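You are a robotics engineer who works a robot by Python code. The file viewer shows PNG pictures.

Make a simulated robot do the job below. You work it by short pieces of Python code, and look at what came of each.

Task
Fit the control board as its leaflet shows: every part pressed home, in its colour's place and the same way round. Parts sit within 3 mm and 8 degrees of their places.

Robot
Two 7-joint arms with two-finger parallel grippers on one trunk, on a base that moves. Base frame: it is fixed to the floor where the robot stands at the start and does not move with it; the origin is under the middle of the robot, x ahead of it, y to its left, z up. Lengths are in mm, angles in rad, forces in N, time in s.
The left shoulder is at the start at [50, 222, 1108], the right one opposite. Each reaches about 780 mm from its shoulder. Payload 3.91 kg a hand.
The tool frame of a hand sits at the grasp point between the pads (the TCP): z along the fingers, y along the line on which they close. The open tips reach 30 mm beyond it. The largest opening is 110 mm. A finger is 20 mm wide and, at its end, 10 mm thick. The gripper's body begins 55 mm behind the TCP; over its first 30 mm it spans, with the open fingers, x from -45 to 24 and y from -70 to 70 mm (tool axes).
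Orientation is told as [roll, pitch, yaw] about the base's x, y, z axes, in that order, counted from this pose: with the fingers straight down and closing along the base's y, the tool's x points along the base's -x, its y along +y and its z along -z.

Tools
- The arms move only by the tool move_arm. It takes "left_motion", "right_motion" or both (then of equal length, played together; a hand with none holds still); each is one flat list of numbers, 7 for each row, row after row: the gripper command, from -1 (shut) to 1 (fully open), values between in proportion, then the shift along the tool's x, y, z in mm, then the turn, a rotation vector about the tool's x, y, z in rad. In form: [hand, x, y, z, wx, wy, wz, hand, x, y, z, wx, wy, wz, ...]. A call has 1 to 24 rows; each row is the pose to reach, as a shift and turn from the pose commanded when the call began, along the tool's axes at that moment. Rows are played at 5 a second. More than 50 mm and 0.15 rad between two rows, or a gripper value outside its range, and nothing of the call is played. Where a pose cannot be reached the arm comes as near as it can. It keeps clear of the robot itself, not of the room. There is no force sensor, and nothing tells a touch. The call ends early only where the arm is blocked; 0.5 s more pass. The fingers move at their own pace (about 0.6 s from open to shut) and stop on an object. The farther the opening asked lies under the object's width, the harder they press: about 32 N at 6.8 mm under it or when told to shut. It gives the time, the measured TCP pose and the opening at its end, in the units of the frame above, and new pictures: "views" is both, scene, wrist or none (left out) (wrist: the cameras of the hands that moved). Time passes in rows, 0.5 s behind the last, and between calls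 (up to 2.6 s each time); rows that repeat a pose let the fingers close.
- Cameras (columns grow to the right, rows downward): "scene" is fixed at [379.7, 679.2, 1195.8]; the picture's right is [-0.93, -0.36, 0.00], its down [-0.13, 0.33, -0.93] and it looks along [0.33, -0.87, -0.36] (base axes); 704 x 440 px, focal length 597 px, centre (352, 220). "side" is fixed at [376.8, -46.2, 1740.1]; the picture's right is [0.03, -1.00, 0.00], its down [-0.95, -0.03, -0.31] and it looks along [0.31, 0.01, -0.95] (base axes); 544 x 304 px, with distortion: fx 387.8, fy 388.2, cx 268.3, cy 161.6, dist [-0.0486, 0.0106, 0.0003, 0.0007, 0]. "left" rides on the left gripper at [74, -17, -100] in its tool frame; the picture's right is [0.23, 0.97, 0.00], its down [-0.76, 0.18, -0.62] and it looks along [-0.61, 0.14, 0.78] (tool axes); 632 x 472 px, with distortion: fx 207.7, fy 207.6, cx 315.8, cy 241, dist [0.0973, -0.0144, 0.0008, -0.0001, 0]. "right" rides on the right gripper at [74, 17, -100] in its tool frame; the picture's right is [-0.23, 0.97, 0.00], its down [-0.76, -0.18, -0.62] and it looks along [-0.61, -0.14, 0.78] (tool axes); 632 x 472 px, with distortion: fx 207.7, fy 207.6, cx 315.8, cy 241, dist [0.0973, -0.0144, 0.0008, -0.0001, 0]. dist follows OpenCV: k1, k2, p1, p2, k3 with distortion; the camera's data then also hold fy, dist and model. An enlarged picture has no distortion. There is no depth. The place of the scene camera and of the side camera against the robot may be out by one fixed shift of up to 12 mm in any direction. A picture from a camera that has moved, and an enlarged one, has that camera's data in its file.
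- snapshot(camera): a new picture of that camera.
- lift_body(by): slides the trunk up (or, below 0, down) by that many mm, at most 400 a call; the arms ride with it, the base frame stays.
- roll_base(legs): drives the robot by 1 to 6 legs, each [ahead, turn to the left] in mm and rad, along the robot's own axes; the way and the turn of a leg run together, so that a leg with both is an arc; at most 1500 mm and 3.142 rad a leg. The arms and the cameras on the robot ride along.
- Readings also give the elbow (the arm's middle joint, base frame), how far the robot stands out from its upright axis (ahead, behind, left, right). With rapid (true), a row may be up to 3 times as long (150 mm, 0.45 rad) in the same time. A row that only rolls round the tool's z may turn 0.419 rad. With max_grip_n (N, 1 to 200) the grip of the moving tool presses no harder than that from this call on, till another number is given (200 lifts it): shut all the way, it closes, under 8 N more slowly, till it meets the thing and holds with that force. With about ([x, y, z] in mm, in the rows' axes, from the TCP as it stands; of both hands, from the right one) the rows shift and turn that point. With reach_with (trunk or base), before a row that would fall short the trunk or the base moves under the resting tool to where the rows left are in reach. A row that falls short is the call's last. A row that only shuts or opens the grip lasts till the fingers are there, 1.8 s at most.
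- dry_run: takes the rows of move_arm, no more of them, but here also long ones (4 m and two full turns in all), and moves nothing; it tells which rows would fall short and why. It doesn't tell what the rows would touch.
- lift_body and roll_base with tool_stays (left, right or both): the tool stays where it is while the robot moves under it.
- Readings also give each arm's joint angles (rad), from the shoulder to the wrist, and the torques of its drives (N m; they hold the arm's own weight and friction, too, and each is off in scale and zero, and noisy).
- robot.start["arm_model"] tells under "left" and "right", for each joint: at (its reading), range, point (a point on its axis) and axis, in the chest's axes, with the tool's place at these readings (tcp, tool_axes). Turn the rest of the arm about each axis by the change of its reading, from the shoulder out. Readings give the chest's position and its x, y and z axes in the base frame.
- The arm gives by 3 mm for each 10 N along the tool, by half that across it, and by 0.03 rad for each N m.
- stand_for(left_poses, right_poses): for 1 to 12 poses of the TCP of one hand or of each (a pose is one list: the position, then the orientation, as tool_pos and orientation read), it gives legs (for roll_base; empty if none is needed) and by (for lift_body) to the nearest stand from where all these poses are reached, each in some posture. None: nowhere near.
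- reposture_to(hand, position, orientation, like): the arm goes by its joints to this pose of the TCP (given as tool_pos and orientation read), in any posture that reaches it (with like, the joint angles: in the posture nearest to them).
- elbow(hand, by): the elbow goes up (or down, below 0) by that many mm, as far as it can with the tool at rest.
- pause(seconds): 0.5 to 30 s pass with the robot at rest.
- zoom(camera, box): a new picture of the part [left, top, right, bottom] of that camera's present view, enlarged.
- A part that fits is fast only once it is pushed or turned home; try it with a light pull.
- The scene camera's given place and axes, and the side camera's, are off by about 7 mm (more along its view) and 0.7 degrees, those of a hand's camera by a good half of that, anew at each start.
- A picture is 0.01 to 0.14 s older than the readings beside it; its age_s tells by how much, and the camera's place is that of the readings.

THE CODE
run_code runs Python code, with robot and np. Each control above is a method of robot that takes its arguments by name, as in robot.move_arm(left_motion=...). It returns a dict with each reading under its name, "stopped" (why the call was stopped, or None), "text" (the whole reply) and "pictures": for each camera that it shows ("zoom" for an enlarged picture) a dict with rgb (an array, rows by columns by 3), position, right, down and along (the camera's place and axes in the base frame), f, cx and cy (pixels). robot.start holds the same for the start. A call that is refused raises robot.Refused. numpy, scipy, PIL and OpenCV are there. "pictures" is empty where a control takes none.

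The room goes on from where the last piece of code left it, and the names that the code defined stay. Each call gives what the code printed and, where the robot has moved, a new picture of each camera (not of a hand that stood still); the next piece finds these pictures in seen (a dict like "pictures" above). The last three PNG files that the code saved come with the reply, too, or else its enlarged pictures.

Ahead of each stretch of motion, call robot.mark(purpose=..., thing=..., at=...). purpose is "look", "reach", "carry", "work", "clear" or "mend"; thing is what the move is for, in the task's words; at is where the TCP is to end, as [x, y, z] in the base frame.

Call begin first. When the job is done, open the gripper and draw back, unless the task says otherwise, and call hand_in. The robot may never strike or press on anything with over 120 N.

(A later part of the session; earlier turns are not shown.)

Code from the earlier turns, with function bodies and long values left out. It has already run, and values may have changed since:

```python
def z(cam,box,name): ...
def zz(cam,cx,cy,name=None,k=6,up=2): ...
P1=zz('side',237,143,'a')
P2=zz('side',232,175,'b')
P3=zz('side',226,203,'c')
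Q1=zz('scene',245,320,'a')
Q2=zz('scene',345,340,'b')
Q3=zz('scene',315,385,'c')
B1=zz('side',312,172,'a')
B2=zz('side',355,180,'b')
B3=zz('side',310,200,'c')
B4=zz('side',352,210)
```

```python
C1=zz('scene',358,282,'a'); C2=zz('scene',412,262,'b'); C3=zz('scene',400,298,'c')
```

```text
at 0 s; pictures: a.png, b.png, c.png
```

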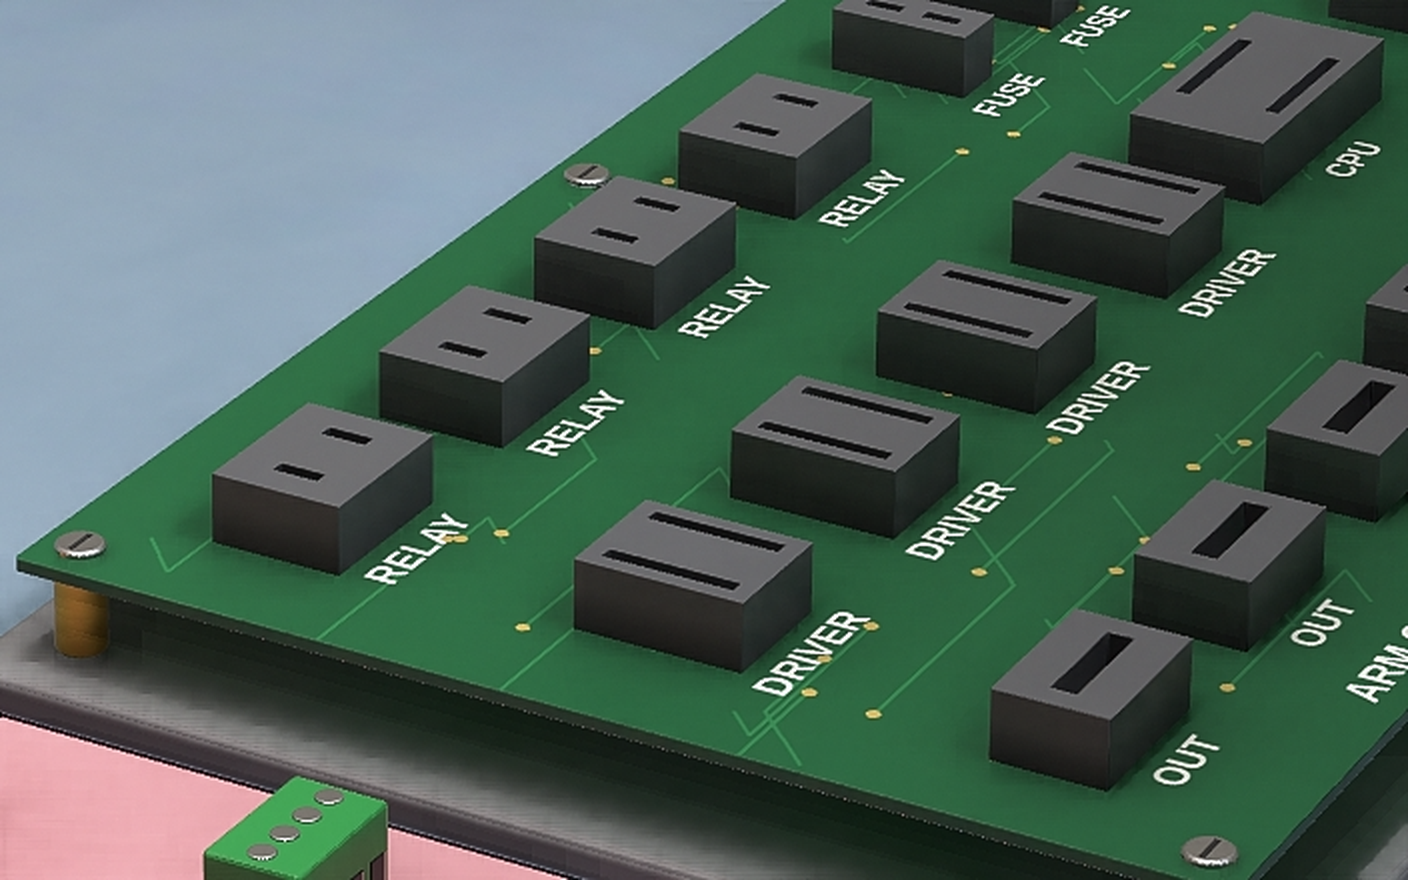

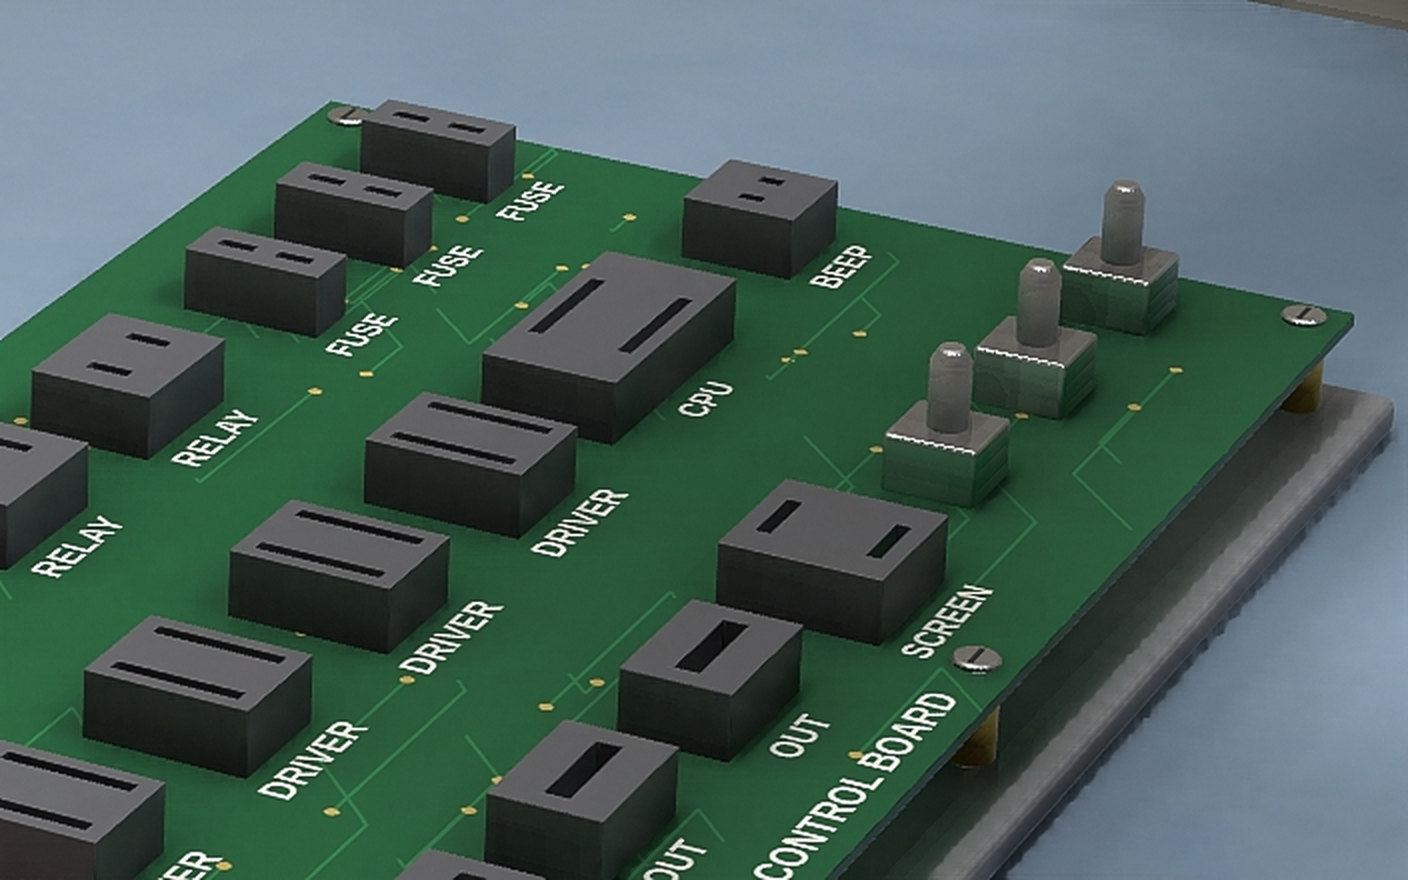

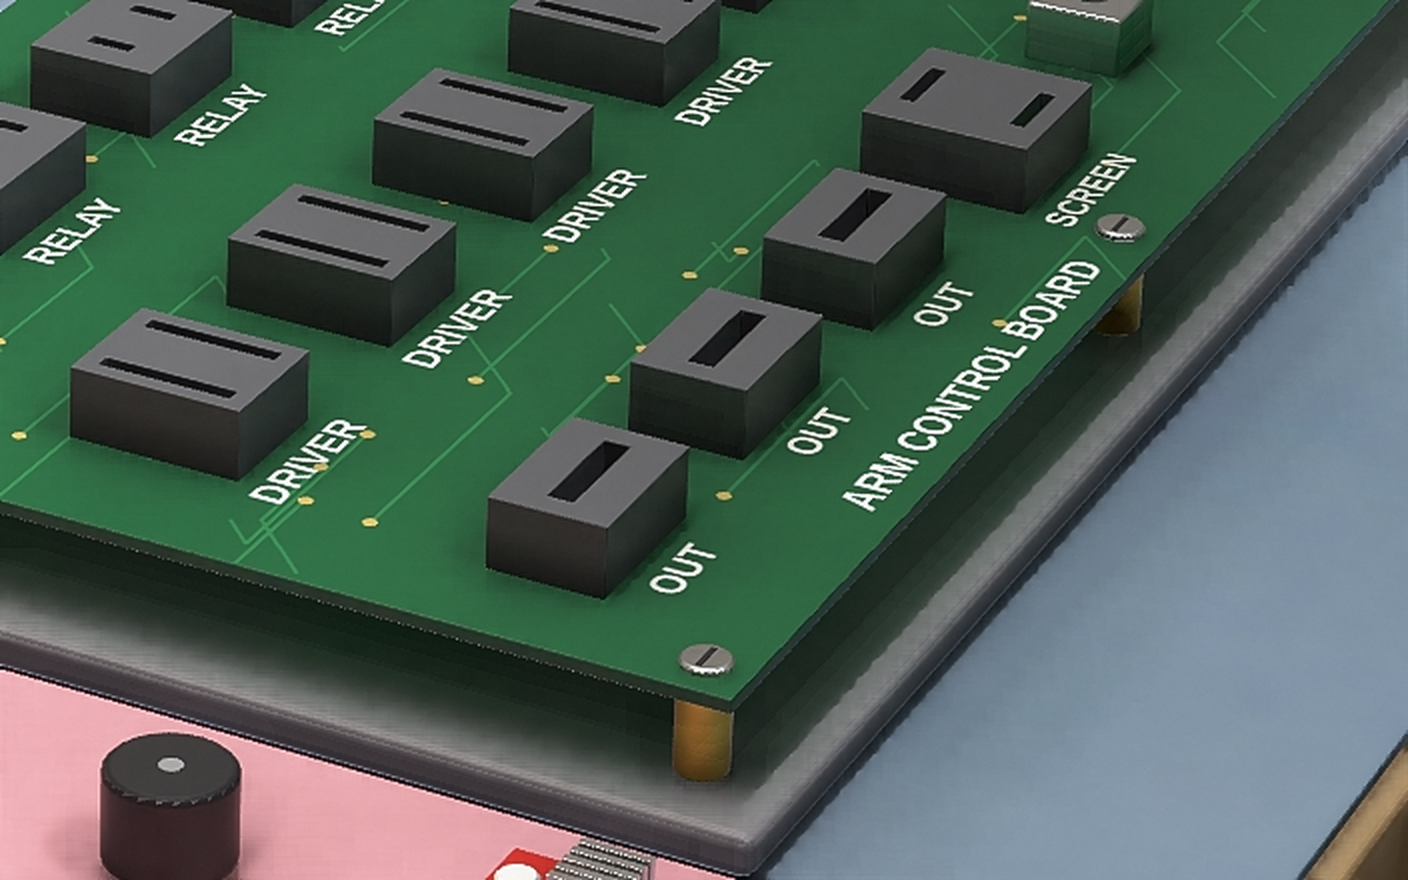

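```python
import cv2, pickle
from scipy.optimize import least_squares
from scipy.spatial.transform import Rotation as Rot
np.set_printoptions(precision=2,suppress=True,linewidth=160)
def nrm(p,U,V,up=2):
    return np.array([((U+0.5)/up-p['cx'])/p['f'],((V+0.5)/up-p['cy'])/p['f']])
def camR(p):
    M=np.array([p['right'],p['down'],p['along']]).T
    u,s,vt=np.linalg.svd(M); return u@vt
obs={}  # name -> {cam: normalised xy}
def add(cam,p,name,pts):
    for c,pt in zip(['FL','FR','NR','NL'],pts):
        if pt is not None: obs.setdefault(name+'.'+c,{})[cam]=nrm(p,*pt)
def add1(cam,p,name,pt): obs.setdefault(name,{})[cam]=nrm(p,*pt)
add('side',B1,'sR1',[(253,111),(361,127),(348,207),(239,191)])
add('side',B1,'sR2',[(444,142),(553,158),(542,239),(431,223)])
add('side',B1,'sR3',[(636,173),(746,190),(737,270),(625,254)])
add('side',B1,'sR4',[(831,204),(941,221),(933,302),(821,286)])
add('side',B1,'sD1',[(226,337),(314,350),(297,456),(209,443)])
add('side',B1,'sD2',[(420,369),(509,382),(494,488),(404,475)])
add('side',B1,'sD3',[(616,402),(706,415),(693,521),(602,507)])
add('side',B1,'sD4',[(813,434),(903,447),(893,553),(801,540)])
add('side',B2,'sF1',[(550,138),(596,145),(587,240),(540,233)])
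add('side',B2,'sF2',[(689,160),(735,167),(727,263),(680,256)])
add('side',B2,'sF3',[(828,183),(875,189),(868,286),(821,279)])
add('side',B2,'sCPU',[(463,369),(670,401),(662,496),(453,463)])
add('side',B2,'sBZ',[(787,429),(874,442),(868,524),(781,511)])
add('side',B3,'sO1',[(186,268),(297,286),(287,359),(174,341)])
add('side',B3,'sO2',[(378,301),(492,319),(482,391),(368,374)])
add('side',B3,'sO3',[(572,334),(687,351),(678,424),(563,406)])
add('side',B3,'sSC',[(775,347),(889,365),(879,479),(763,461)])
add('scene',C1,'sR1',[(212,477),(308,404),(433,435),(339,507)])
add('scene',C1,'sR2',[(379,353),(468,285),(590,315),(503,382)])
add('scene',C1,'sR3',[(534,238),(617,176),(736,204),(654,266)])
add('scene',C1,'sR4',[(679,132),(757,73),(873,98),(796,157)])
add('scene',C1,'sD1',[(574,563),(646,500),(812,541),(742,603)])
add('scene',C1,'sD2',[(731,431),(799,376),(960,414),(894,471)])
add('scene',C1,'sD3',[(877,314),(939,260),(1097,297),(1037,350)])
add('scene',C1,'sD4',[(1013,201),(1071,152),(1225,187),(1169,236)])
add('scene',C2,'sF1',[(184,252),(216,226),(347,255),(316,281)])
add('scene',C2,'sF2',[(275,185),(305,162),(433,188),(405,211)])
add('scene',C2,'sF3',[(361,122),(390,99),(516,125),(489,148)])
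add('scene',C2,'sCPU',[(483,351),(608,251),(736,279),(614,381)])
add('scene',C2,'sBZ',[(683,198),(731,159),(838,181),(792,221)])
add('scene',C2,'sSC',[(717,545),(786,479),(948,514),(882,580)])
add('scene',C3,'sO1',[(487,499),(576,417),(689,445),(608,528)])
add('scene',C3,'sO2',[(630,363),(709,289),(823,315),(746,390)])
add('scene',C3,'sO3',[(763,238),(836,168),(946,193),(874,263)])
# parts
add('side',P1,'pRo',[(827,166),(920,180),(909,241),(816,228)])
add('scene',Q1,'pRo',[(846,119),(946,50),(1048,79),(948,148)])
add('side',P1,'pRb1',[(334,305),(429,318),(416,383),(320,369)])
add('scene',Q1,'pRb1',[(652,601),(771,514),(885,550),(767,638)])
add('side',P1,'pCPU',[(560,147),(752,176),(741,251),(545,221)])
add('scene',Q1,'pCPU',[(514,459),(749,298),(874,336),(641,499)])
add('side',P1,'pOo',[(386,121),(479,134),(468,185),(375,171)])
add('scene',Q1,'pOo',[(305,564),(428,480),(516,507),(394,591)])
add('side',P1,'pFy',[(598,355),(624,358),(610,434),(584,431)])
add('scene',Q1,'pFy',[(964,442),(992,421),(1127,462),(1099,485)])
add('side',P2,'pFb',[(612,184),(639,187),(624,267),(598,263)])
add('scene',Q2,'pFb',[(134,316),(160,293),(302,337),(277,360)])
add('side',P2,'pOg1',[(804,229),(900,243),(891,296),(795,282)])
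add('scene',Q2,'pOg1',[(359,158),(451,81),(544,106),(453,184)])
add('side',P2,'pRb3',[(294,356),(390,371),(376,441),(280,426)])
add('scene',Q2,'pRb3',[(245,622),(352,523),(481,562),(375,663)])
add('side',P2,'pDr1',[(546,402),(622,413),(605,509),(528,497)])
add('scene',Q2,'pDr1',[(486,507),None,(732,484),(659,557)])
add('side',P3,'pOg2',[(553,306),(651,320),(641,378),(543,363)])
add('scene',Q2,'pOg2',[(926,605),(1017,512),(1125,543),(1036,640)])
add('side',P3,'pDr2',[(805,333),(882,345),(866,444),(787,432)])
add('scene',Q2,'pDr2',[(1111,414),(1176,345),(1348,392),(1286,462)])
add('side',P3,'pDp2',[(341,254),(417,265),(396,363),(320,351)])
add('scene',Q3,'pDp2',[(1022,340),(1101,257),(1289,317),(1213,403)])
add('side',P3,'pSC',[(87,193),(222,214),(189,348),(54,326)])
add('scene',Q3,'pSC',[(678,656),(845,482),(1115,576),(958,758)])
add('side',P2,'pDp1',[(368,147),(442,158),(423,250),(348,238)])
add('scene',Q3,'pDp1',[(191,62),None,(445,42),(360,116)])
for n,(pa,a_),(pb,b_) in [('Ky',(P1,(204,150)),(Q1,(158,757))),('Kw',(P1,(818,420)),(Q1,(1262,265))),('Kr',(P2,(170,307)),(Q3,(362,288))),('BZ',(P2,(804,490)),(Q2,(830,261))),
   ('scrFL',(B1,(214,59)),(C1,(79,543))),('scrFM',(B1,(821,155)),(C1,(586,173))),('scrNL',(B3,(121,423)),(C3,(706,658))),('scrNM',(B3,(757,530)),(C3,(1120,225))),
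   ('padFR',(P1,(1010,159)),(None,None))]:
    add1('side',pa,n,a_)
    if pb is not None: add1('scene',pb,n,b_)
cam0={c:(np.array(robot.start['pictures'][c]['position'],float),camR(robot.start['pictures'][c])) for c in ('scene','side')}
def tri(rays):
    A=np.zeros((3,3));b=np.zeros(3)
    for o,d in rays:
        d=d/np.linalg.norm(d);M=np.eye(3)-np.outer(d,d);A+=M;b+=M@o
    X=np.linalg.solve(A,b)
    return X,[np.linalg.norm(np.cross(X-o,d/np.linalg.norm(d))) for o,d in rays]
def ray(cam,xy): return cam[0],cam[1]@np.array([xy[0],xy[1],1.])
for n,o in obs.items():
    if len(o)==2 and (n.endswith('NL') or '.' not in n):
        X,e=tri([ray(cam0[c],o[c]) for c in o]); print(n,X,np.array(e))
```

```text
sR1.NL [704.09 -83.55 763.13] [8.88 8.88]
sR2.NL [ 698.26 -126.19  762.43] [8.97 8.97]
sR3.NL [ 692.75 -169.17  761.51] [9.06 9.06]
sR4.NL [ 687.07 -212.44  760.65] [9.21 9.21]
sD1.NL [646.36 -78.18 763.11] [8.91 8.91]
sD2.NL [ 640.67 -120.73  762.47] [8.96 8.96]
sD3.NL [ 635.   -163.86  761.4 ] [8.88 8.88]
sD4.NL [ 629.27 -207.04  760.52] [8.99 8.99]
sF1.NL [ 679.18 -264.94  758.76] [9.11 9.11]
sF2.NL [ 674.94 -295.77  758.6 ] [9.2 9.2]
sF3.NL [ 670.95 -326.98  757.6 ] [9.28 9.28]
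sCPU.NL [ 626.15 -243.78  760.06] [9.26 9.26]
sBZ.NL [ 618.26 -315.22  758.05] [9.46 9.46]
sO1.NL [594.02 -66.63 763.08] [8.76 8.76]
sO2.NL [ 588.46 -108.34  762.43] [8.99 8.99]
sO3.NL [ 583.03 -150.17  761.62] [9.08 9.08]
sSC.NL [ 572.94 -192.87  760.68] [9.4 9.4]
pRo.NL [771.89  -8.78 773.11] [8.81 8.81]
pRb1.NL [734.28  99.9  775.11] [8.86 8.86]
pCPU.NL [778.53  53.97 756.99] [9.17 9.17]
pOo.NL [786.38  92.65 765.03] [9.22 9.22]
pFy.NL [725.4   41.37 763.54] [8.7 8.7]
pFb.NL [674.52  48.35 763.78] [8.53 8.53]
pOg1.NL [671.8    4.85 763.16] [8.66 8.66]
pRb3.NL [632.91 113.49 774.97] [8.73 8.73]
pDr1.NL [623.04  60.92 757.85] [8.73 8.73]
pOg2.NL [576.98  69.54 763.96] [8.54 8.54]
pDr2.NL [565.3   17.08 757.16] [8.88 8.88]
pDp2.NL [579.2  118.33 758.58] [8.54 8.54]
pSC.NL [582.92 176.29 757.79] [8.38 8.38]
pDp1.NL [680.45 104.71 758.68] [8.86 8.86]
Ky [790.14 131.96 766.14] [9.49 9.49]
Kw [729.83 -10.73 764.2 ] [9.18 9.18]
Kr [661.34 141.33 766.12] [8.87 8.87]
BZ [625.82   0.79 760.52] [8.81 8.81]
scrFL [738.41 -77.57 754.15] [9.16 9.16]
scrFM [ 720.61 -214.63  751.5 ] [9.19 9.19]
scrNL [577.84 -55.87 754.11] [8.92 8.92]
scrNM [ 559.52 -192.78  751.57] [9.18 9.18]
at 0 s; pictures: none, as the robot has not moved
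```

```python
HR1=zz('right',305,265,'a',k=4.5); HL1=zz('left',250,240,'b',k=5); SF=zz('scene',610,185,'c',k=6)
for p in (HR1,HL1,SF): print({a:b for a,b in p.items() if a!='rgb'})
```

```text
{'position': array([ 254.6,  -76.3, 1126.8]), 'right': array([ 0.23,  0.97, -0.  ]), 'down': array([ 0.76, -0.18,  0.62]), 'along': array([ 0.61, -0.14, -0.78]), 'f': 945.0, 'cx': 363.5, 'cy': 129.0, 'age_s': 0.1}
{'position': array([ 280.6,  176.1, 1189.1]), 'right': array([-0.23,  0.97, -0.  ]), 'down': array([0.76, 0.18, 0.62]), 'along': array([ 0.61,  0.14, -0.78]), 'f': 1043.4, 'cx': 635.9, 'cy': 241.2, 'age_s': 0.12}
{'position': array([ 379.7,  679.2, 1195.8]), 'right': array([-0.93, -0.36,  0.  ]), 'down': array([-0.13,  0.33, -0.93]), 'along': array([ 0.33, -0.87, -0.36]), 'f': 3581.3, 'cx': -1194.6, 'cy': 429.8, 'age_s': 0.102}
at 0 s; pictures: a.png, b.png, c.png
```

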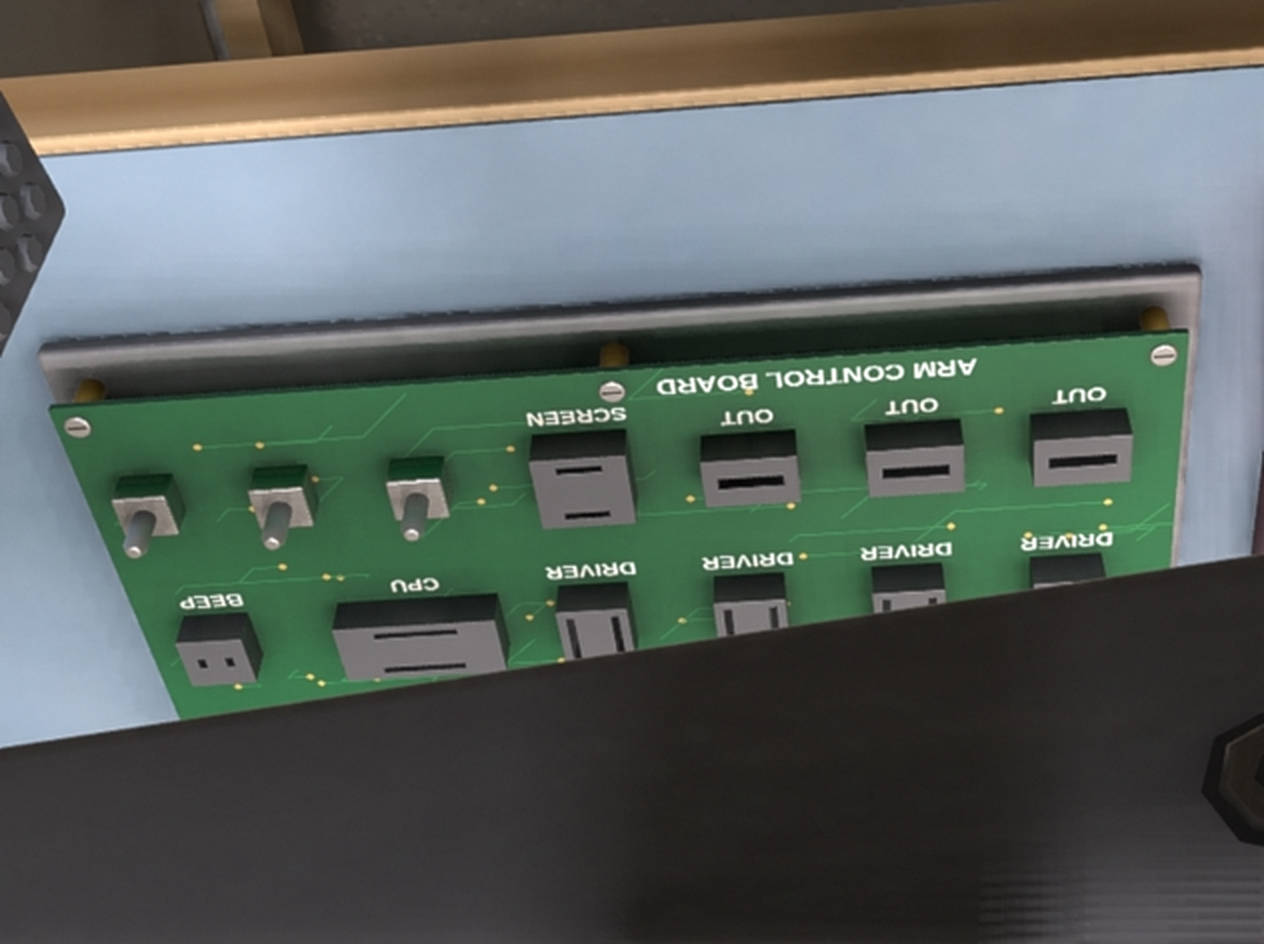

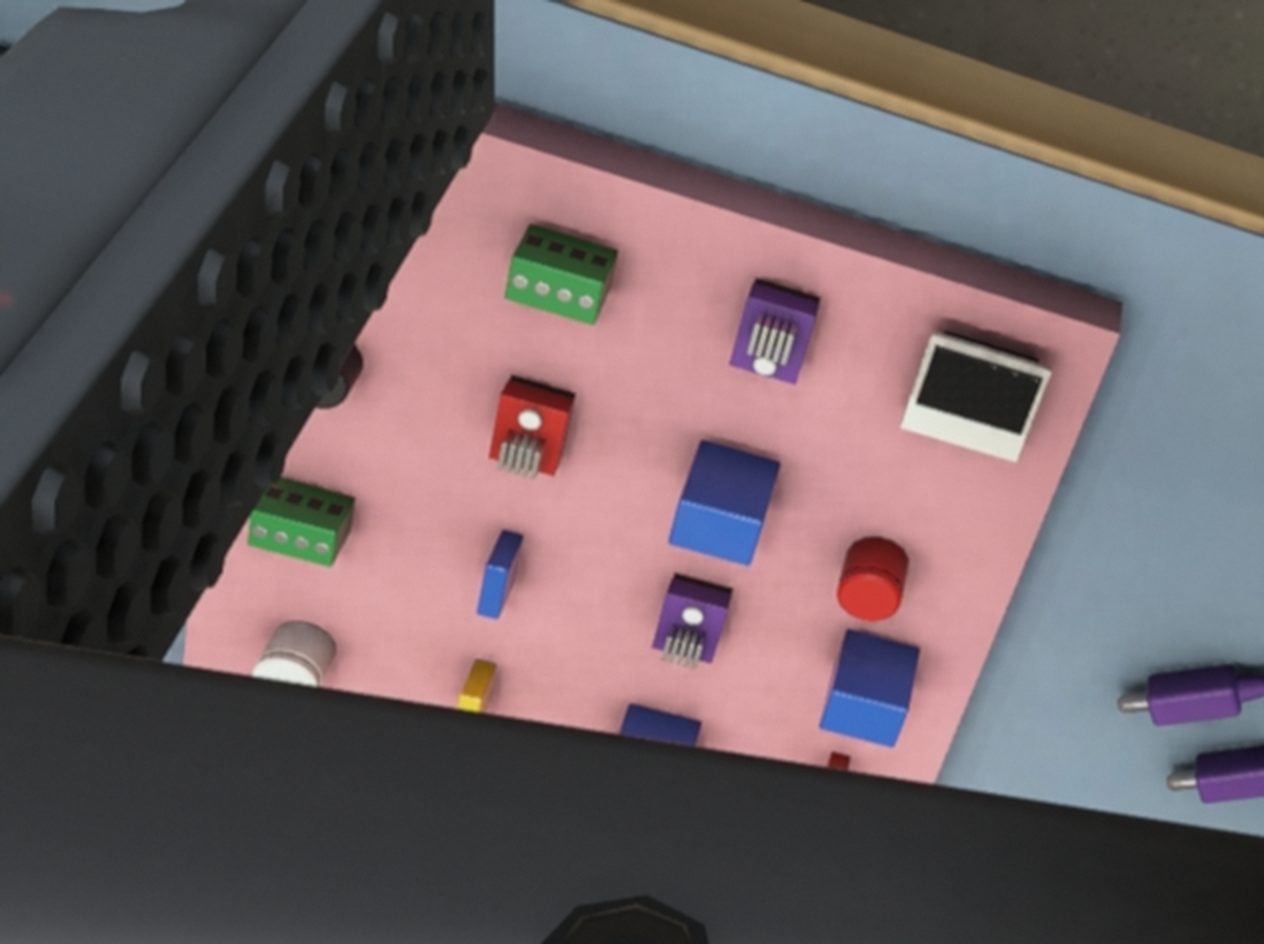

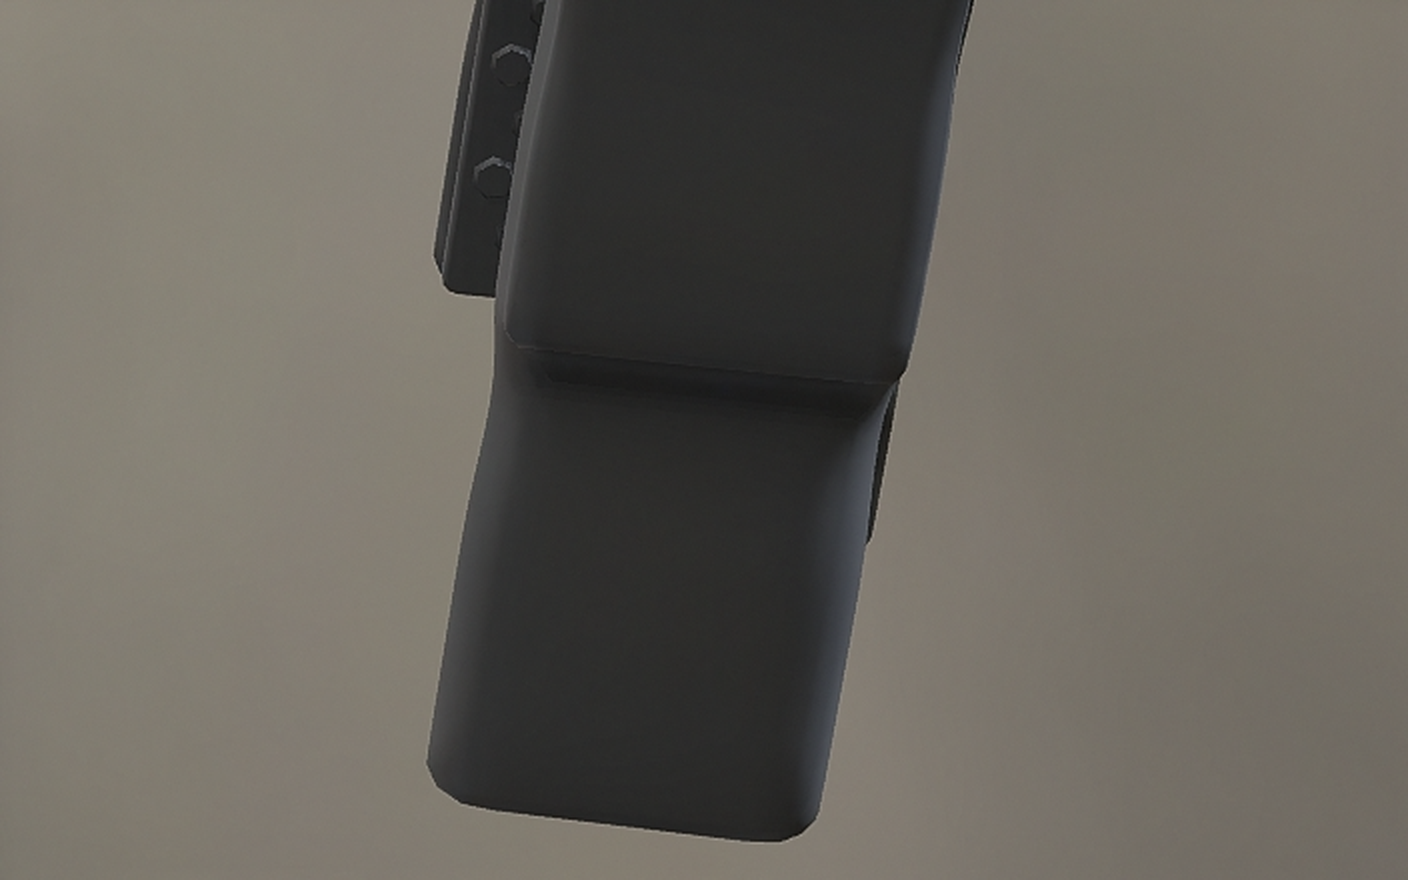

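```python
add('right0',HR1,'sO1',[(1131,481),(1033,487),(1031,432),(1131,425)])
add('right0',HR1,'sO2',[(966,492),(869,497),(865,442),(963,436)])
add('right0',HR1,'sO3',[(801,502),(706,507),(700,451),(797,446)])
add('right0',HR1,'sSC',[(636,524),(543,529),(529,452),(629,447)])
add('right0',HR1,'sBZ',[(258,682),(189,687),(177,645),(249,640)])
add('right0',HR1,'sCPU',[None,None,(332,630),(498,620)])
add1('right0',HR1,'scrNL',(1163,355));add1('right0',HR1,'scrNM',(611,392))
add('left0',HL1,'pOg2',[(594,323),(505,300),(513,256),(604,278)])
add('left0',HL1,'pSC',[(1016,460),(902,427),(932,335),(1050,372)])
add('left0',HL1,'pRb3',[(750,564),(669,543),(680,499),(760,520)])
add('left0',HL1,'pOg1',[(330,566),(248,546),(254,512),(337,529)])
add1('left0',HL1,'Kr',(870,594))
cam0['right0']=(np.array(HR1['position'],float),camR(HR1)); cam0['left0']=(np.array(HL1['position'],float),camR(HL1))
names=[n for n,o in obs.items() if len(o)>=2]
X0={n:tri([ray(cam0[c],obs[n][c]) for c in obs[n]])[0] for n in names}
cams=['scene','side','right0','left0']
sig={'scene':1.0/3581,'side':0.8/2320,'right0':0.8/945,'left0':1.0/1043}
pri={'scene':(8,0.010),'side':(8,0.010),'right0':(2.5,0.005),'left0':(2.5,0.005)}
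def unpack(x):
    C={c:(cam0[c][0]+x[6*i:6*i+3],Rot.from_rotvec(x[6*i+3:6*i+6]/1000).as_matrix()@cam0[c][1]) for i,c in enumerate(cams)}
    P={n:x[24+3*i:27+3*i] for i,n in enumerate(names)}
    return C,P
def proj(cam,X):
    q=cam[1].T@(X-cam[0]); return q[:2]/q[2]
def res(x):
    C,P=unpack(x); r=[]
    for n in names:
        for c,xy in obs[n].items(): r+=list((proj(C[c],P[n])-xy)/sig[c])
    for i,c in enumerate(cams): r+=list(x[6*i:6*i+3]/pri[c][0])+list(x[6*i+3:6*i+6]/1000/pri[c][1])
    zs=np.array([P[n][2] for n in names if n[0]=='s' and '.' in n]); r+=list((zs-zs.mean())/0.15)
    return np.array(r)
x0=np.concatenate([np.zeros(24)]+[X0[n] for n in names])
sol=least_squares(res,x0,loss='soft_l1')
C,P=unpack(sol.x)
print(sol.x[:24].reshape(4,6), np.sqrt(np.mean(sol.fun**2)))
objs=sorted({n.split('.')[0] for n in names if '.' in n})
for o in objs:
    if all(o+'.'+c in P for c in ['FL','FR','NR','NL']):
        q=np.array([P[o+'.'+c] for c in ['FL','FR','NR','NL']])
        u=(q[0]-q[1]+q[3]-q[2])/2; v=(q[0]-q[3]+q[1]-q[2])/2
        yaw=np.degrees((np.arctan2(v[1],v[0])*np.linalg.norm(v)+np.arctan2(-u[0],u[1])*np.linalg.norm(u))/(np.linalg.norm(u)+np.linalg.norm(v)))
        print(o,q.mean(0),'dx %.1f dy %.1f yaw %.1f'%(np.linalg.norm(v),np.linalg.norm(u),yaw))
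for n in names:
    if '.' not in n: print(n,P[n])
```

```text
[[ -1.87   6.08   2.91 -15.13   7.91  -6.74]
 [  0.04   2.86  -1.39  14.31  -7.65   2.68]
 [  2.39   0.68  -1.72   4.83  12.06   1.37]
 [ -1.99  -1.67   1.5   -3.12  -0.56  -3.53]] 0.6855230707038076
pCPU [774.93  43.62 778.47] dx 18.1 dy 44.1 yaw -7.2
pDp2 [583.41 121.   779.59] dx 21.2 dy 16.4 yaw -7.4
pDr2 [569.38  21.71 779.46] dx 21.1 dy 16.6 yaw -7.2
pFb [675.67  57.59 785.45] dx 18.3 dy 5.7 yaw -6.1
pFy [725.38  50.54 785.32] dx 18.2 dy 5.8 yaw -6.2
pOg1 [668.76   7.86 785.39] dx 12.4 dy 20.7 yaw -7.2
pOg2 [576.39  71.54 785.51] dx 12.5 dy 20.8 yaw -7.1
pOo [781.82  93.19 785.5 ] dx 12.5 dy 21.1 yaw -7.1
pRb1 [732.24 100.14 795.29] dx 15.2 dy 21.1 yaw -6.9
pRb3 [632.95 114.16 795.4 ] dx 15.3 dy 20.6 yaw -7.3
pRo [767.99  -5.99 795.16] dx 15.0 dy 20.7 yaw -7.3
pSC [590.33 170.82 778.56] dx 29.6 dy 29.6 yaw -8.0
sBZ [ 616.95 -300.59  786.64] dx 17.8 dy 18.4 yaw -8.0
sCPU [ 624.83 -245.23  786.65] dx 20.7 dy 44.0 yaw -7.9
sD1 [649.1  -72.89 786.63] dx 23.6 dy 19.1 yaw -7.5
sD2 [ 643.2  -114.41  786.66] dx 23.6 dy 19.1 yaw -7.7
sD3 [ 637.26 -156.    786.62] dx 23.6 dy 19.3 yaw -7.3
sD4 [ 631.39 -197.63  786.63] dx 23.6 dy 19.2 yaw -7.1
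sF1 [ 678.88 -248.68  786.61] dx 21.7 dy 10.2 yaw -7.8
sF2 [ 674.64 -278.36  786.63] dx 21.7 dy 10.0 yaw -7.6
sF3 [ 670.39 -308.02  786.62] dx 21.7 dy 10.1 yaw -7.4
sO1 [593.73 -63.32 786.62] dx 15.8 dy 24.1 yaw -7.4
sO2 [ 588.05 -103.86  786.62] dx 15.8 dy 24.1 yaw -7.4
sO3 [ 582.38 -144.44  786.62] dx 15.7 dy 24.1 yaw -7.7
sR1 [702.62 -80.39 786.62] dx 18.7 dy 23.8 yaw -7.7
sR2 [ 696.67 -121.91  786.64] dx 18.8 dy 23.9 yaw -7.6
sR3 [ 690.79 -163.42  786.64] dx 18.6 dy 24.0 yaw -7.5
sR4 [ 684.87 -205.14  786.65] dx 18.6 dy 23.9 yaw -7.5
sSC [ 576.46 -186.05  786.63] dx 24.1 dy 24.1 yaw -7.7
Ky [781.04 142.96 786.31]
Kw [720.81   3.51 786.54]
Kr [654.58 152.75 786.45]
BZ [619.02  15.14 782.98]
scrFL [728.46 -61.48 777.96]
scrFM [ 709.73 -194.04  777.99]
scrNL [571.8  -39.83 777.89]
scrNM [ 553.12 -172.71  777.85]
at 0 s; pictures: none, as the robot has not moved
```

```python
FT0a=zz('right',225,235,'a',k=6); FT0b=zz('right',410,198,'b',k=6)
def Rtool(yaw): return Rot.from_euler('z',yaw).as_matrix()@np.diag([-1.,1,-1])
cmd={'p':np.array([328.2,-92.4,1025.8]),'yaw':0.0,'w':110.}
def rows_to(wps):
    R0=Rtool(cmd['yaw']); out=[]
    for p,yaw,w in wps:
        d=R0.T@(np.array(p,float)-cmd['p'])
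        out+=[float(np.clip(w/55-1,-1,1)),*map(float,d),0.,0.,float(-(yaw-cmd['yaw']))]
    return out
YB=np.radians(-8)
for nm,wps in {'a':[((680,108,850),YB,30),((680,108,803),YB,30),((649,-73,818),YB,30),((670,-308,818),YB,30),((560,-300,818),YB,30),((781,143,803),YB,30),((590,170,803),YB,30)],
   'flip':[((583,121,850),YB-1.57,30),((583,121,850),YB-3.14,30),((583,121,803),YB-3.14,30),((569,21,803),YB-3.14,30)],
   'flip+':[((583,121,850),YB+1.57,30),((583,121,803),YB+1.57,30)]}.items():
    print(nm,robot.dry_run(right_motion=rows_to(wps))['text'])
```

```text
a right hand would fall short: row 1, 2, 3, 4, 5, 6, 7 (row 1: joint 2 at its end (1 is at the shoulder); short by 135.0 mm and 0.052 rad; no clear posture reaches the last pose from here; it does with the base 200.0 mm ahead and 0.0 to the left; with reach_with the robot looks for a place from which the rows are in reach)
flip right hand would fall short: row 1, 2, 3, 4 (row 1: joint 2 at its end (1 is at the shoulder); short by 57.0 mm and 0.244 rad; another posture of the arm reaches the last pose; with reach_with the robot looks for a place from which the rows are in reach)
flip+ right hand would fall short: row 1, 2 (row 1: joint 7 at its end (1 is at the shoulder); short by 125.0 mm and 0.489 rad; no clear posture reaches the last pose from here; it does with the base 200.0 mm ahead and 0.0 to the left; with reach_with the robot looks for a place from which the rows are in reach)
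at 0 s; pictures: scene, side, a.png, b.png
```

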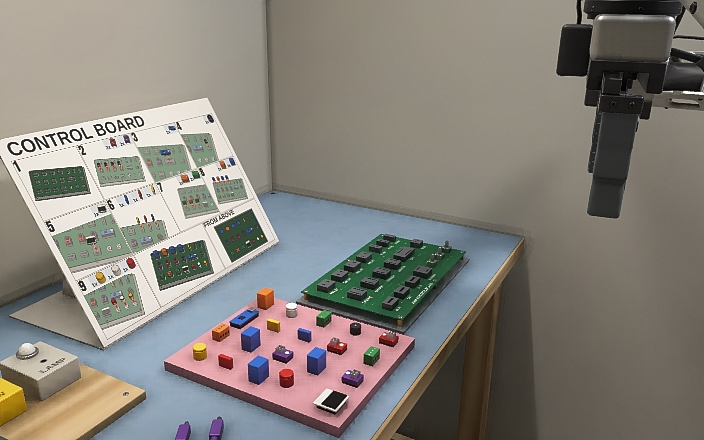

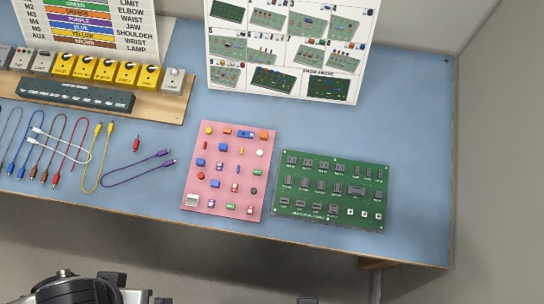

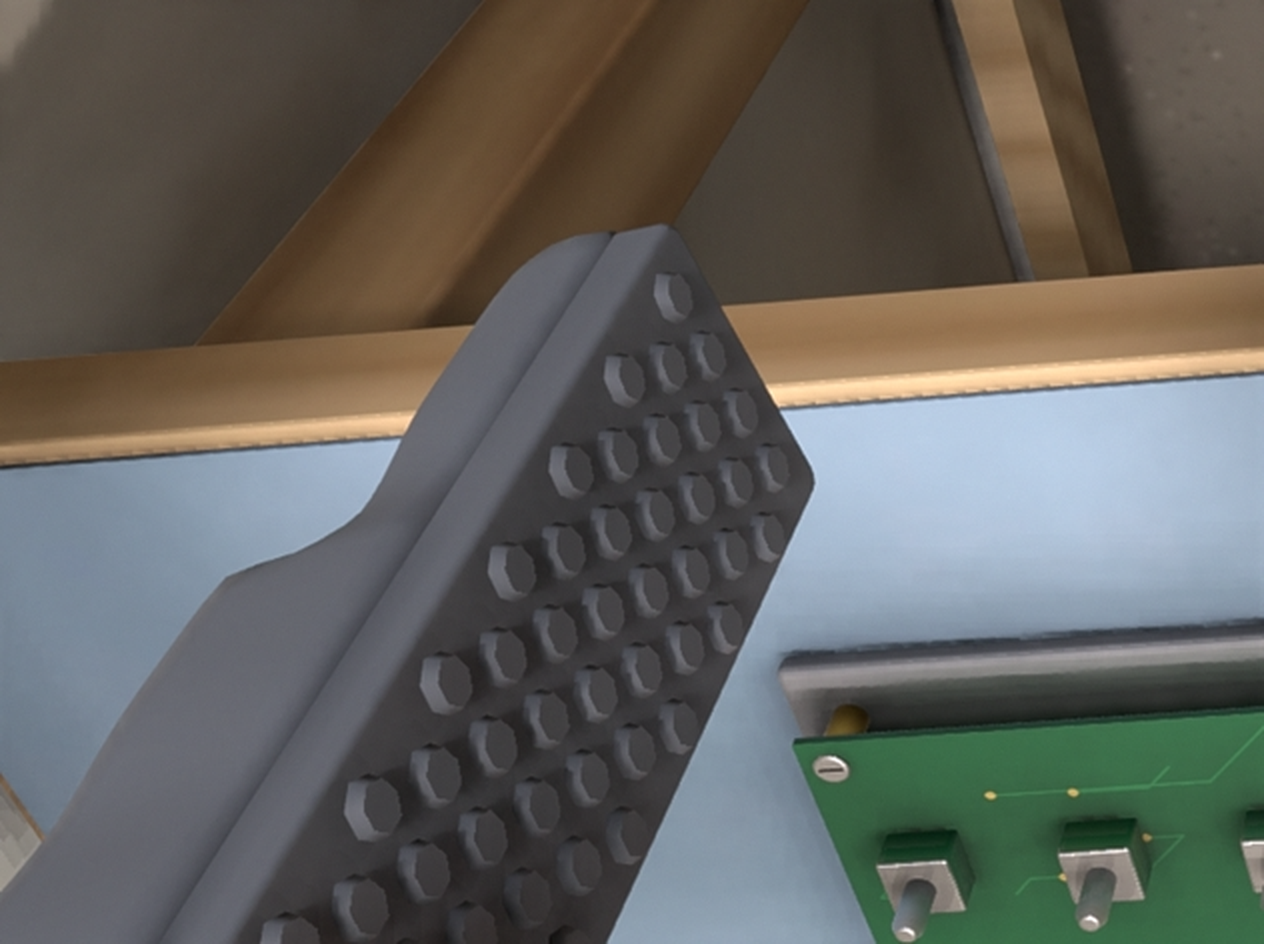

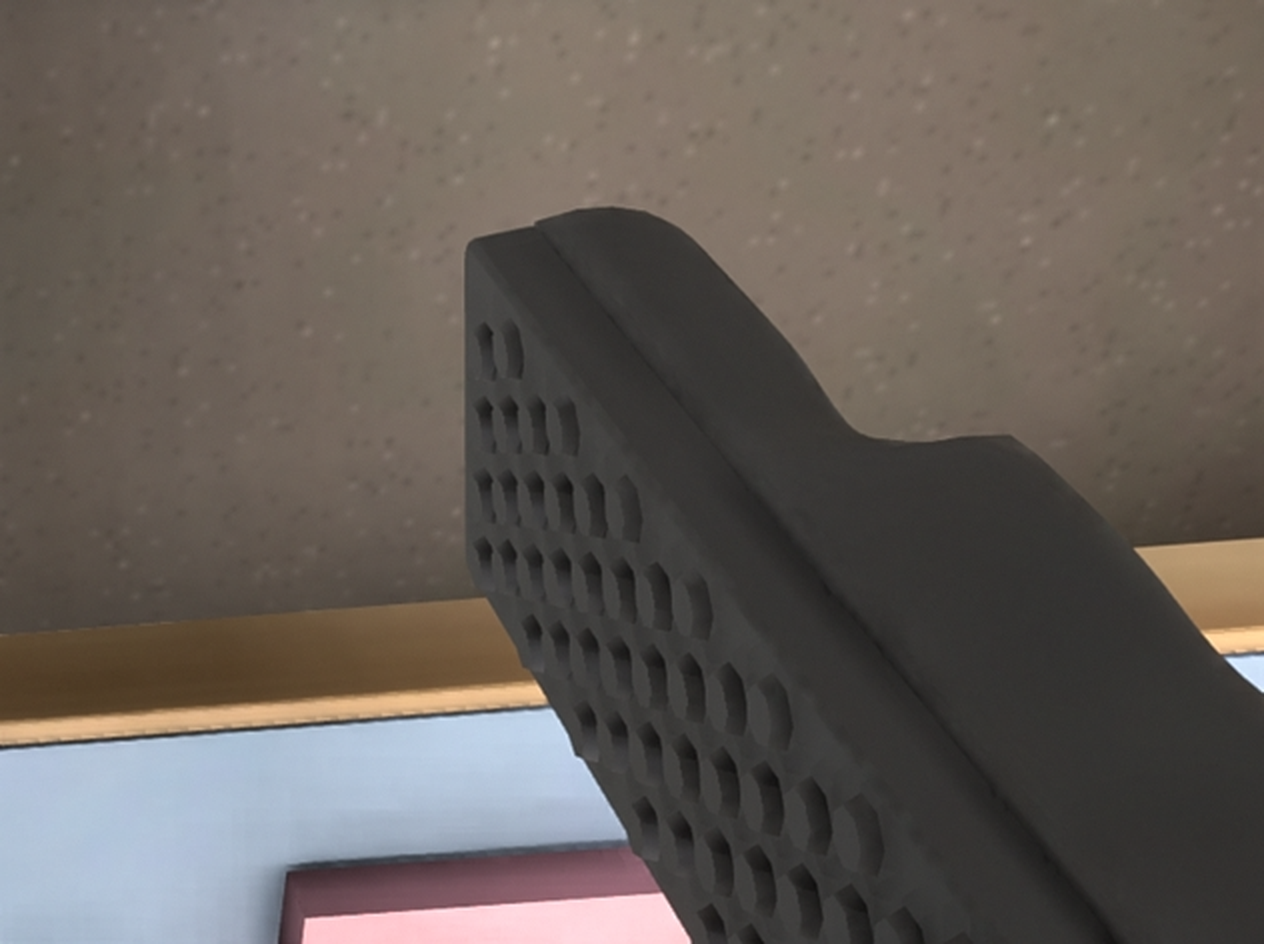

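```python
am=robot.start['arm_model']['right']
AX=np.array(am['axis']);AX/=np.linalg.norm(AX,axis=1)[:,None];PT=np.array(am['point']);Q0=np.array(am['at']);RG=np.array(am['range'])
def fk(q):
    R=np.eye(3);t=np.zeros(3);pts=[];axs=[]
    for i in range(7):
        pts.append(R@PT[i]+t);axs.append(R@AX[i])
        Ri=Rot.from_rotvec(AX[i]*(q[i]-Q0[i])).as_matrix()
        t=R@(PT[i]-Ri@PT[i])+t;R=R@Ri
    return R@np.array(am['tcp'])+t,R@np.array(am['tool_axes']).T,np.array(pts),np.array(axs)
def ik(p,R,q,it=80):
    q=q.copy();mid=RG.mean(1);half=(RG[:,1]-RG[:,0])/2
    for k in range(it):
        x,Rx,pts,axs=fk(q)
        e=np.r_[(p-x)/300,Rot.from_matrix(R@Rx.T).as_rotvec()]
        J=np.vstack([np.cross(axs,x-pts).T/300,axs.T])
        Jp=J.T@np.linalg.inv(J@J.T+1e-4*np.eye(6))
        m=np.minimum(q-RG[:,0],RG[:,1]-q)
        g=-np.sign(q-mid)*np.exp(-m/0.2)*0.3*(k<it-10)
        dq=Jp@e+(np.eye(7)-Jp@J)@g
        dq*=min(1,0.3/np.abs(dq).max())
        q=np.clip(q+dq,RG[:,0],RG[:,1])
    x,Rx,pts,_=fk(q)
    return q,np.linalg.norm(p-x)+300*Rot.from_matrix(R@Rx.T).magnitude(),np.minimum(q-RG[:,0],RG[:,1]-q),pts[3]
T=[((781,143,803),YB),((590,171,803),YB),((768,-6,803),YB),((670,-308,818),YB),((560,-300,818),YB),((594,-63,860),YB),((583,121,803),YB-np.pi),((569,21,803),YB-np.pi)]
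poses=[[*p,0,0,float((y+np.pi)%(2*np.pi)-np.pi)] for p,y in T]
print(robot.stand_for(right_poses=poses)['text'])
def test(bx,by,h,dz,verbose=False):
    Rb=Rot.from_euler('z',h).as_matrix();o=np.array([bx,by,1107.8+dz]);worst=9;q=Q0.copy();qn=None
    for i,(p,y) in enumerate(T):
        q0=Q0.copy() if qn is None else qn.copy()
        if y<-2: q0[6]+=np.pi
        q,e,m,el=ik(Rb.T@(np.array(p)-o),Rb.T@Rtool(y),q0,50)
        if i==0: qn=q
        if verbose: print(p,round(y,2),q,round(e,1),Rb@el+o)
        worst=min(worst,m.min() if e<2 else -e/100)
    return worst
for h in (0,0.25,0.5):
  for d in (100,200):
    print(h,d,[round(test(d*np.cos(h),d*np.sin(h),h,dz),2) for dz in (-100,0,100)])
```

```text
legs: [[0.0, 0.644], [375.0, 0.0], [0.0, -0.644]]
by: 0.0
0 100 [np.float64(-2.14), np.float64(-2.38), np.float64(-2.4)]
0 200 [np.float64(-1.78), np.float64(-1.86), np.float64(-1.65)]
0.25 100 [np.float64(-0.98), np.float64(-1.14), np.float64(-1.4)]
0.25 200 [np.float64(0.31), np.float64(0.34), np.float64(-15.02)]
0.5 100 [np.float64(-0.27), np.float64(-0.38), np.float64(-17.28)]
0.5 200 [np.float64(0.16), np.float64(0.21), np.float64(0.24)]
at 0 s; pictures: scene, side
```

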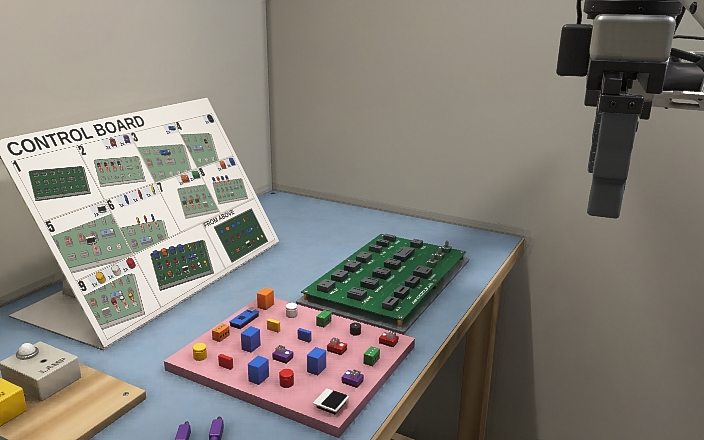

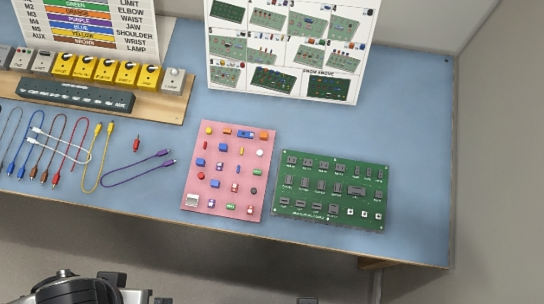

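```python
route=[((680,108,850),YB),((680,108,803),YB),((649,-73,818),YB),((583,121,850),YB-1.57),((583,121,803),YB-np.pi),((637,-156,850),YB-1.57),((631,-197,818),YB),((569,21,850),YB-1.57),((569,21,803),YB-np.pi),((637,-156,850),YB-1.57),((670,-308,818),YB),((560,-300,818),YB),((781,143,803),YB),((590,170,803),YB)]
def dry(bx,by,h,dz):
    Rb=Rot.from_euler('z',h).as_matrix();o=np.array([bx,by,dz])
    return robot.dry_run(right_motion=rows_to([(Rb.T@(np.array(p)-o),y-h,30) for p,y in route]))['text'][:330]
for bx,by,h,dz in [(250,20,0.16,60),(260,40,0.15,60),(240,60,0.25,60),(240,60,0.25,0),(260,50,0.2,100),(260,65,0.25,80),(280,45,0.16,80)]:
    print((bx,by,h,dz),round(test(bx,by,h,dz),2),dry(bx,by,h,dz))
```

```text
(250, 20, 0.16, 60) 0.1 every row is in reach
(260, 40, 0.15, 60) 0.27 every row is in reach
(240, 60, 0.25, 60) 0.26 every row is in reach
(240, 60, 0.25, 0) 0.19 every row is in reach
(260, 50, 0.2, 100) 0.32 every row is in reach
(260, 65, 0.25, 80) 0.22 every row is in reach
(280, 45, 0.16, 80) 0.26 every row is in reach
at 0 s; pictures: scene, side
```

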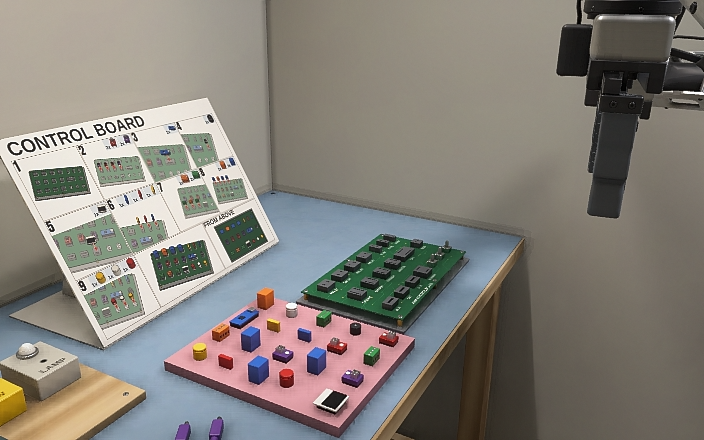

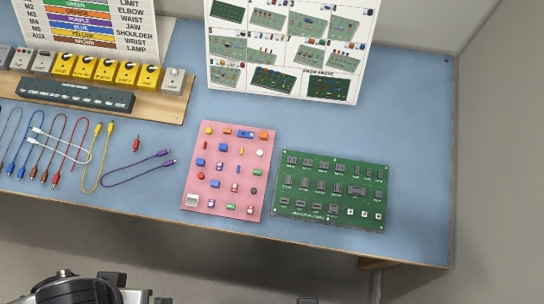

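```python
print(round(test(267,34,0.25,80),2),dry(267,34,0.25,80))
robot.mark(purpose='reach',thing='purple driver on the parts pad',at=[680,108,803])
r=robot.roll_base(legs=[[270,0.25]]); print(r['text'])
r=robot.lift_body(by=80); print(r['text'])
```

```text
0.24 every row is in reach
time_s: 2.2
left_tool_pos: [566.1, 308.1, 1090.4]
left_orientation: [-0.001, -0.001, 0.249]
left_width: 109.8
left_joint angles: [1.792, 0.86, -1.215, 1.997, 1.946, -1.974, 1.243]
left_joint torques: [8.66, -1.15, 4.84, -0.93, -0.06, -0.14, 0.1]
left_elbow: [410.6, 518.1, 1159.5]
right_tool_pos: [610.7, 23.9, 1026.3]
right_orientation: [-0.001, 0.001, 0.246]
right_width: 110.0
right_joint angles: [1.477, 0.515, -1.068, 2.103, -1.403, 2.004, -1.538]
right_joint torques: [11.39, 0.89, 4.98, -0.43, 0.04, 0.06, 0.0]
right_elbow: [661.3, -232.6, 1088.8]
trunk travel left (down, up): [-350.0, 132.0]
robot x, y, heading: [268.6, 35.8, 0.245]
stands out: [399.0, 293.0, 503.0, 421.0]
chest position: [270.8, 34.4, 1107.4]
chest axes: [[0.9697, 0.2442, -0.0001], [-0.2442, 0.9697, 0.0], [0.0001, 0.0, 1.0]]
time_s: 3.8
left_tool_pos: [565.6, 308.8, 1170.5]
left_orientation: [-0.001, -0.001, 0.249]
left_width: 109.8
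left_joint angles: [1.805, 0.859, -1.22, 1.991, 1.951, -1.976, 1.241]
left_joint torques: [9.13, -1.67, 4.88, -1.21, 0.03, -0.19, 0.05]
left_elbow: [408.6, 516.6, 1238.1]
right_tool_pos: [611.4, 24.1, 1105.1]
right_orientation: [-0.001, 0.001, 0.246]
right_width: 110.0
right_joint angles: [1.485, 0.515, -1.068, 2.1, -1.395, 2.004, -1.538]
right_joint torques: [12.06, 0.19, 4.88, -0.42, 0.09, 0.15, 0.01]
right_elbow: [666.9, -232.0, 1172.3]
trunk travel left (down, up): [-430.0, 52.0]
robot x, y, heading: [269.1, 35.9, 0.245]
stands out: [399.0, 293.0, 502.0, 422.0]
chest position: [269.9, 32.8, 1185.4]
chest axes: [[0.9697, 0.2444, -0.0001], [-0.2444, 0.9697, 0.0], [0.0001, 0.0, 1.0]]
at 4 s; pictures: scene, right, left, side
```

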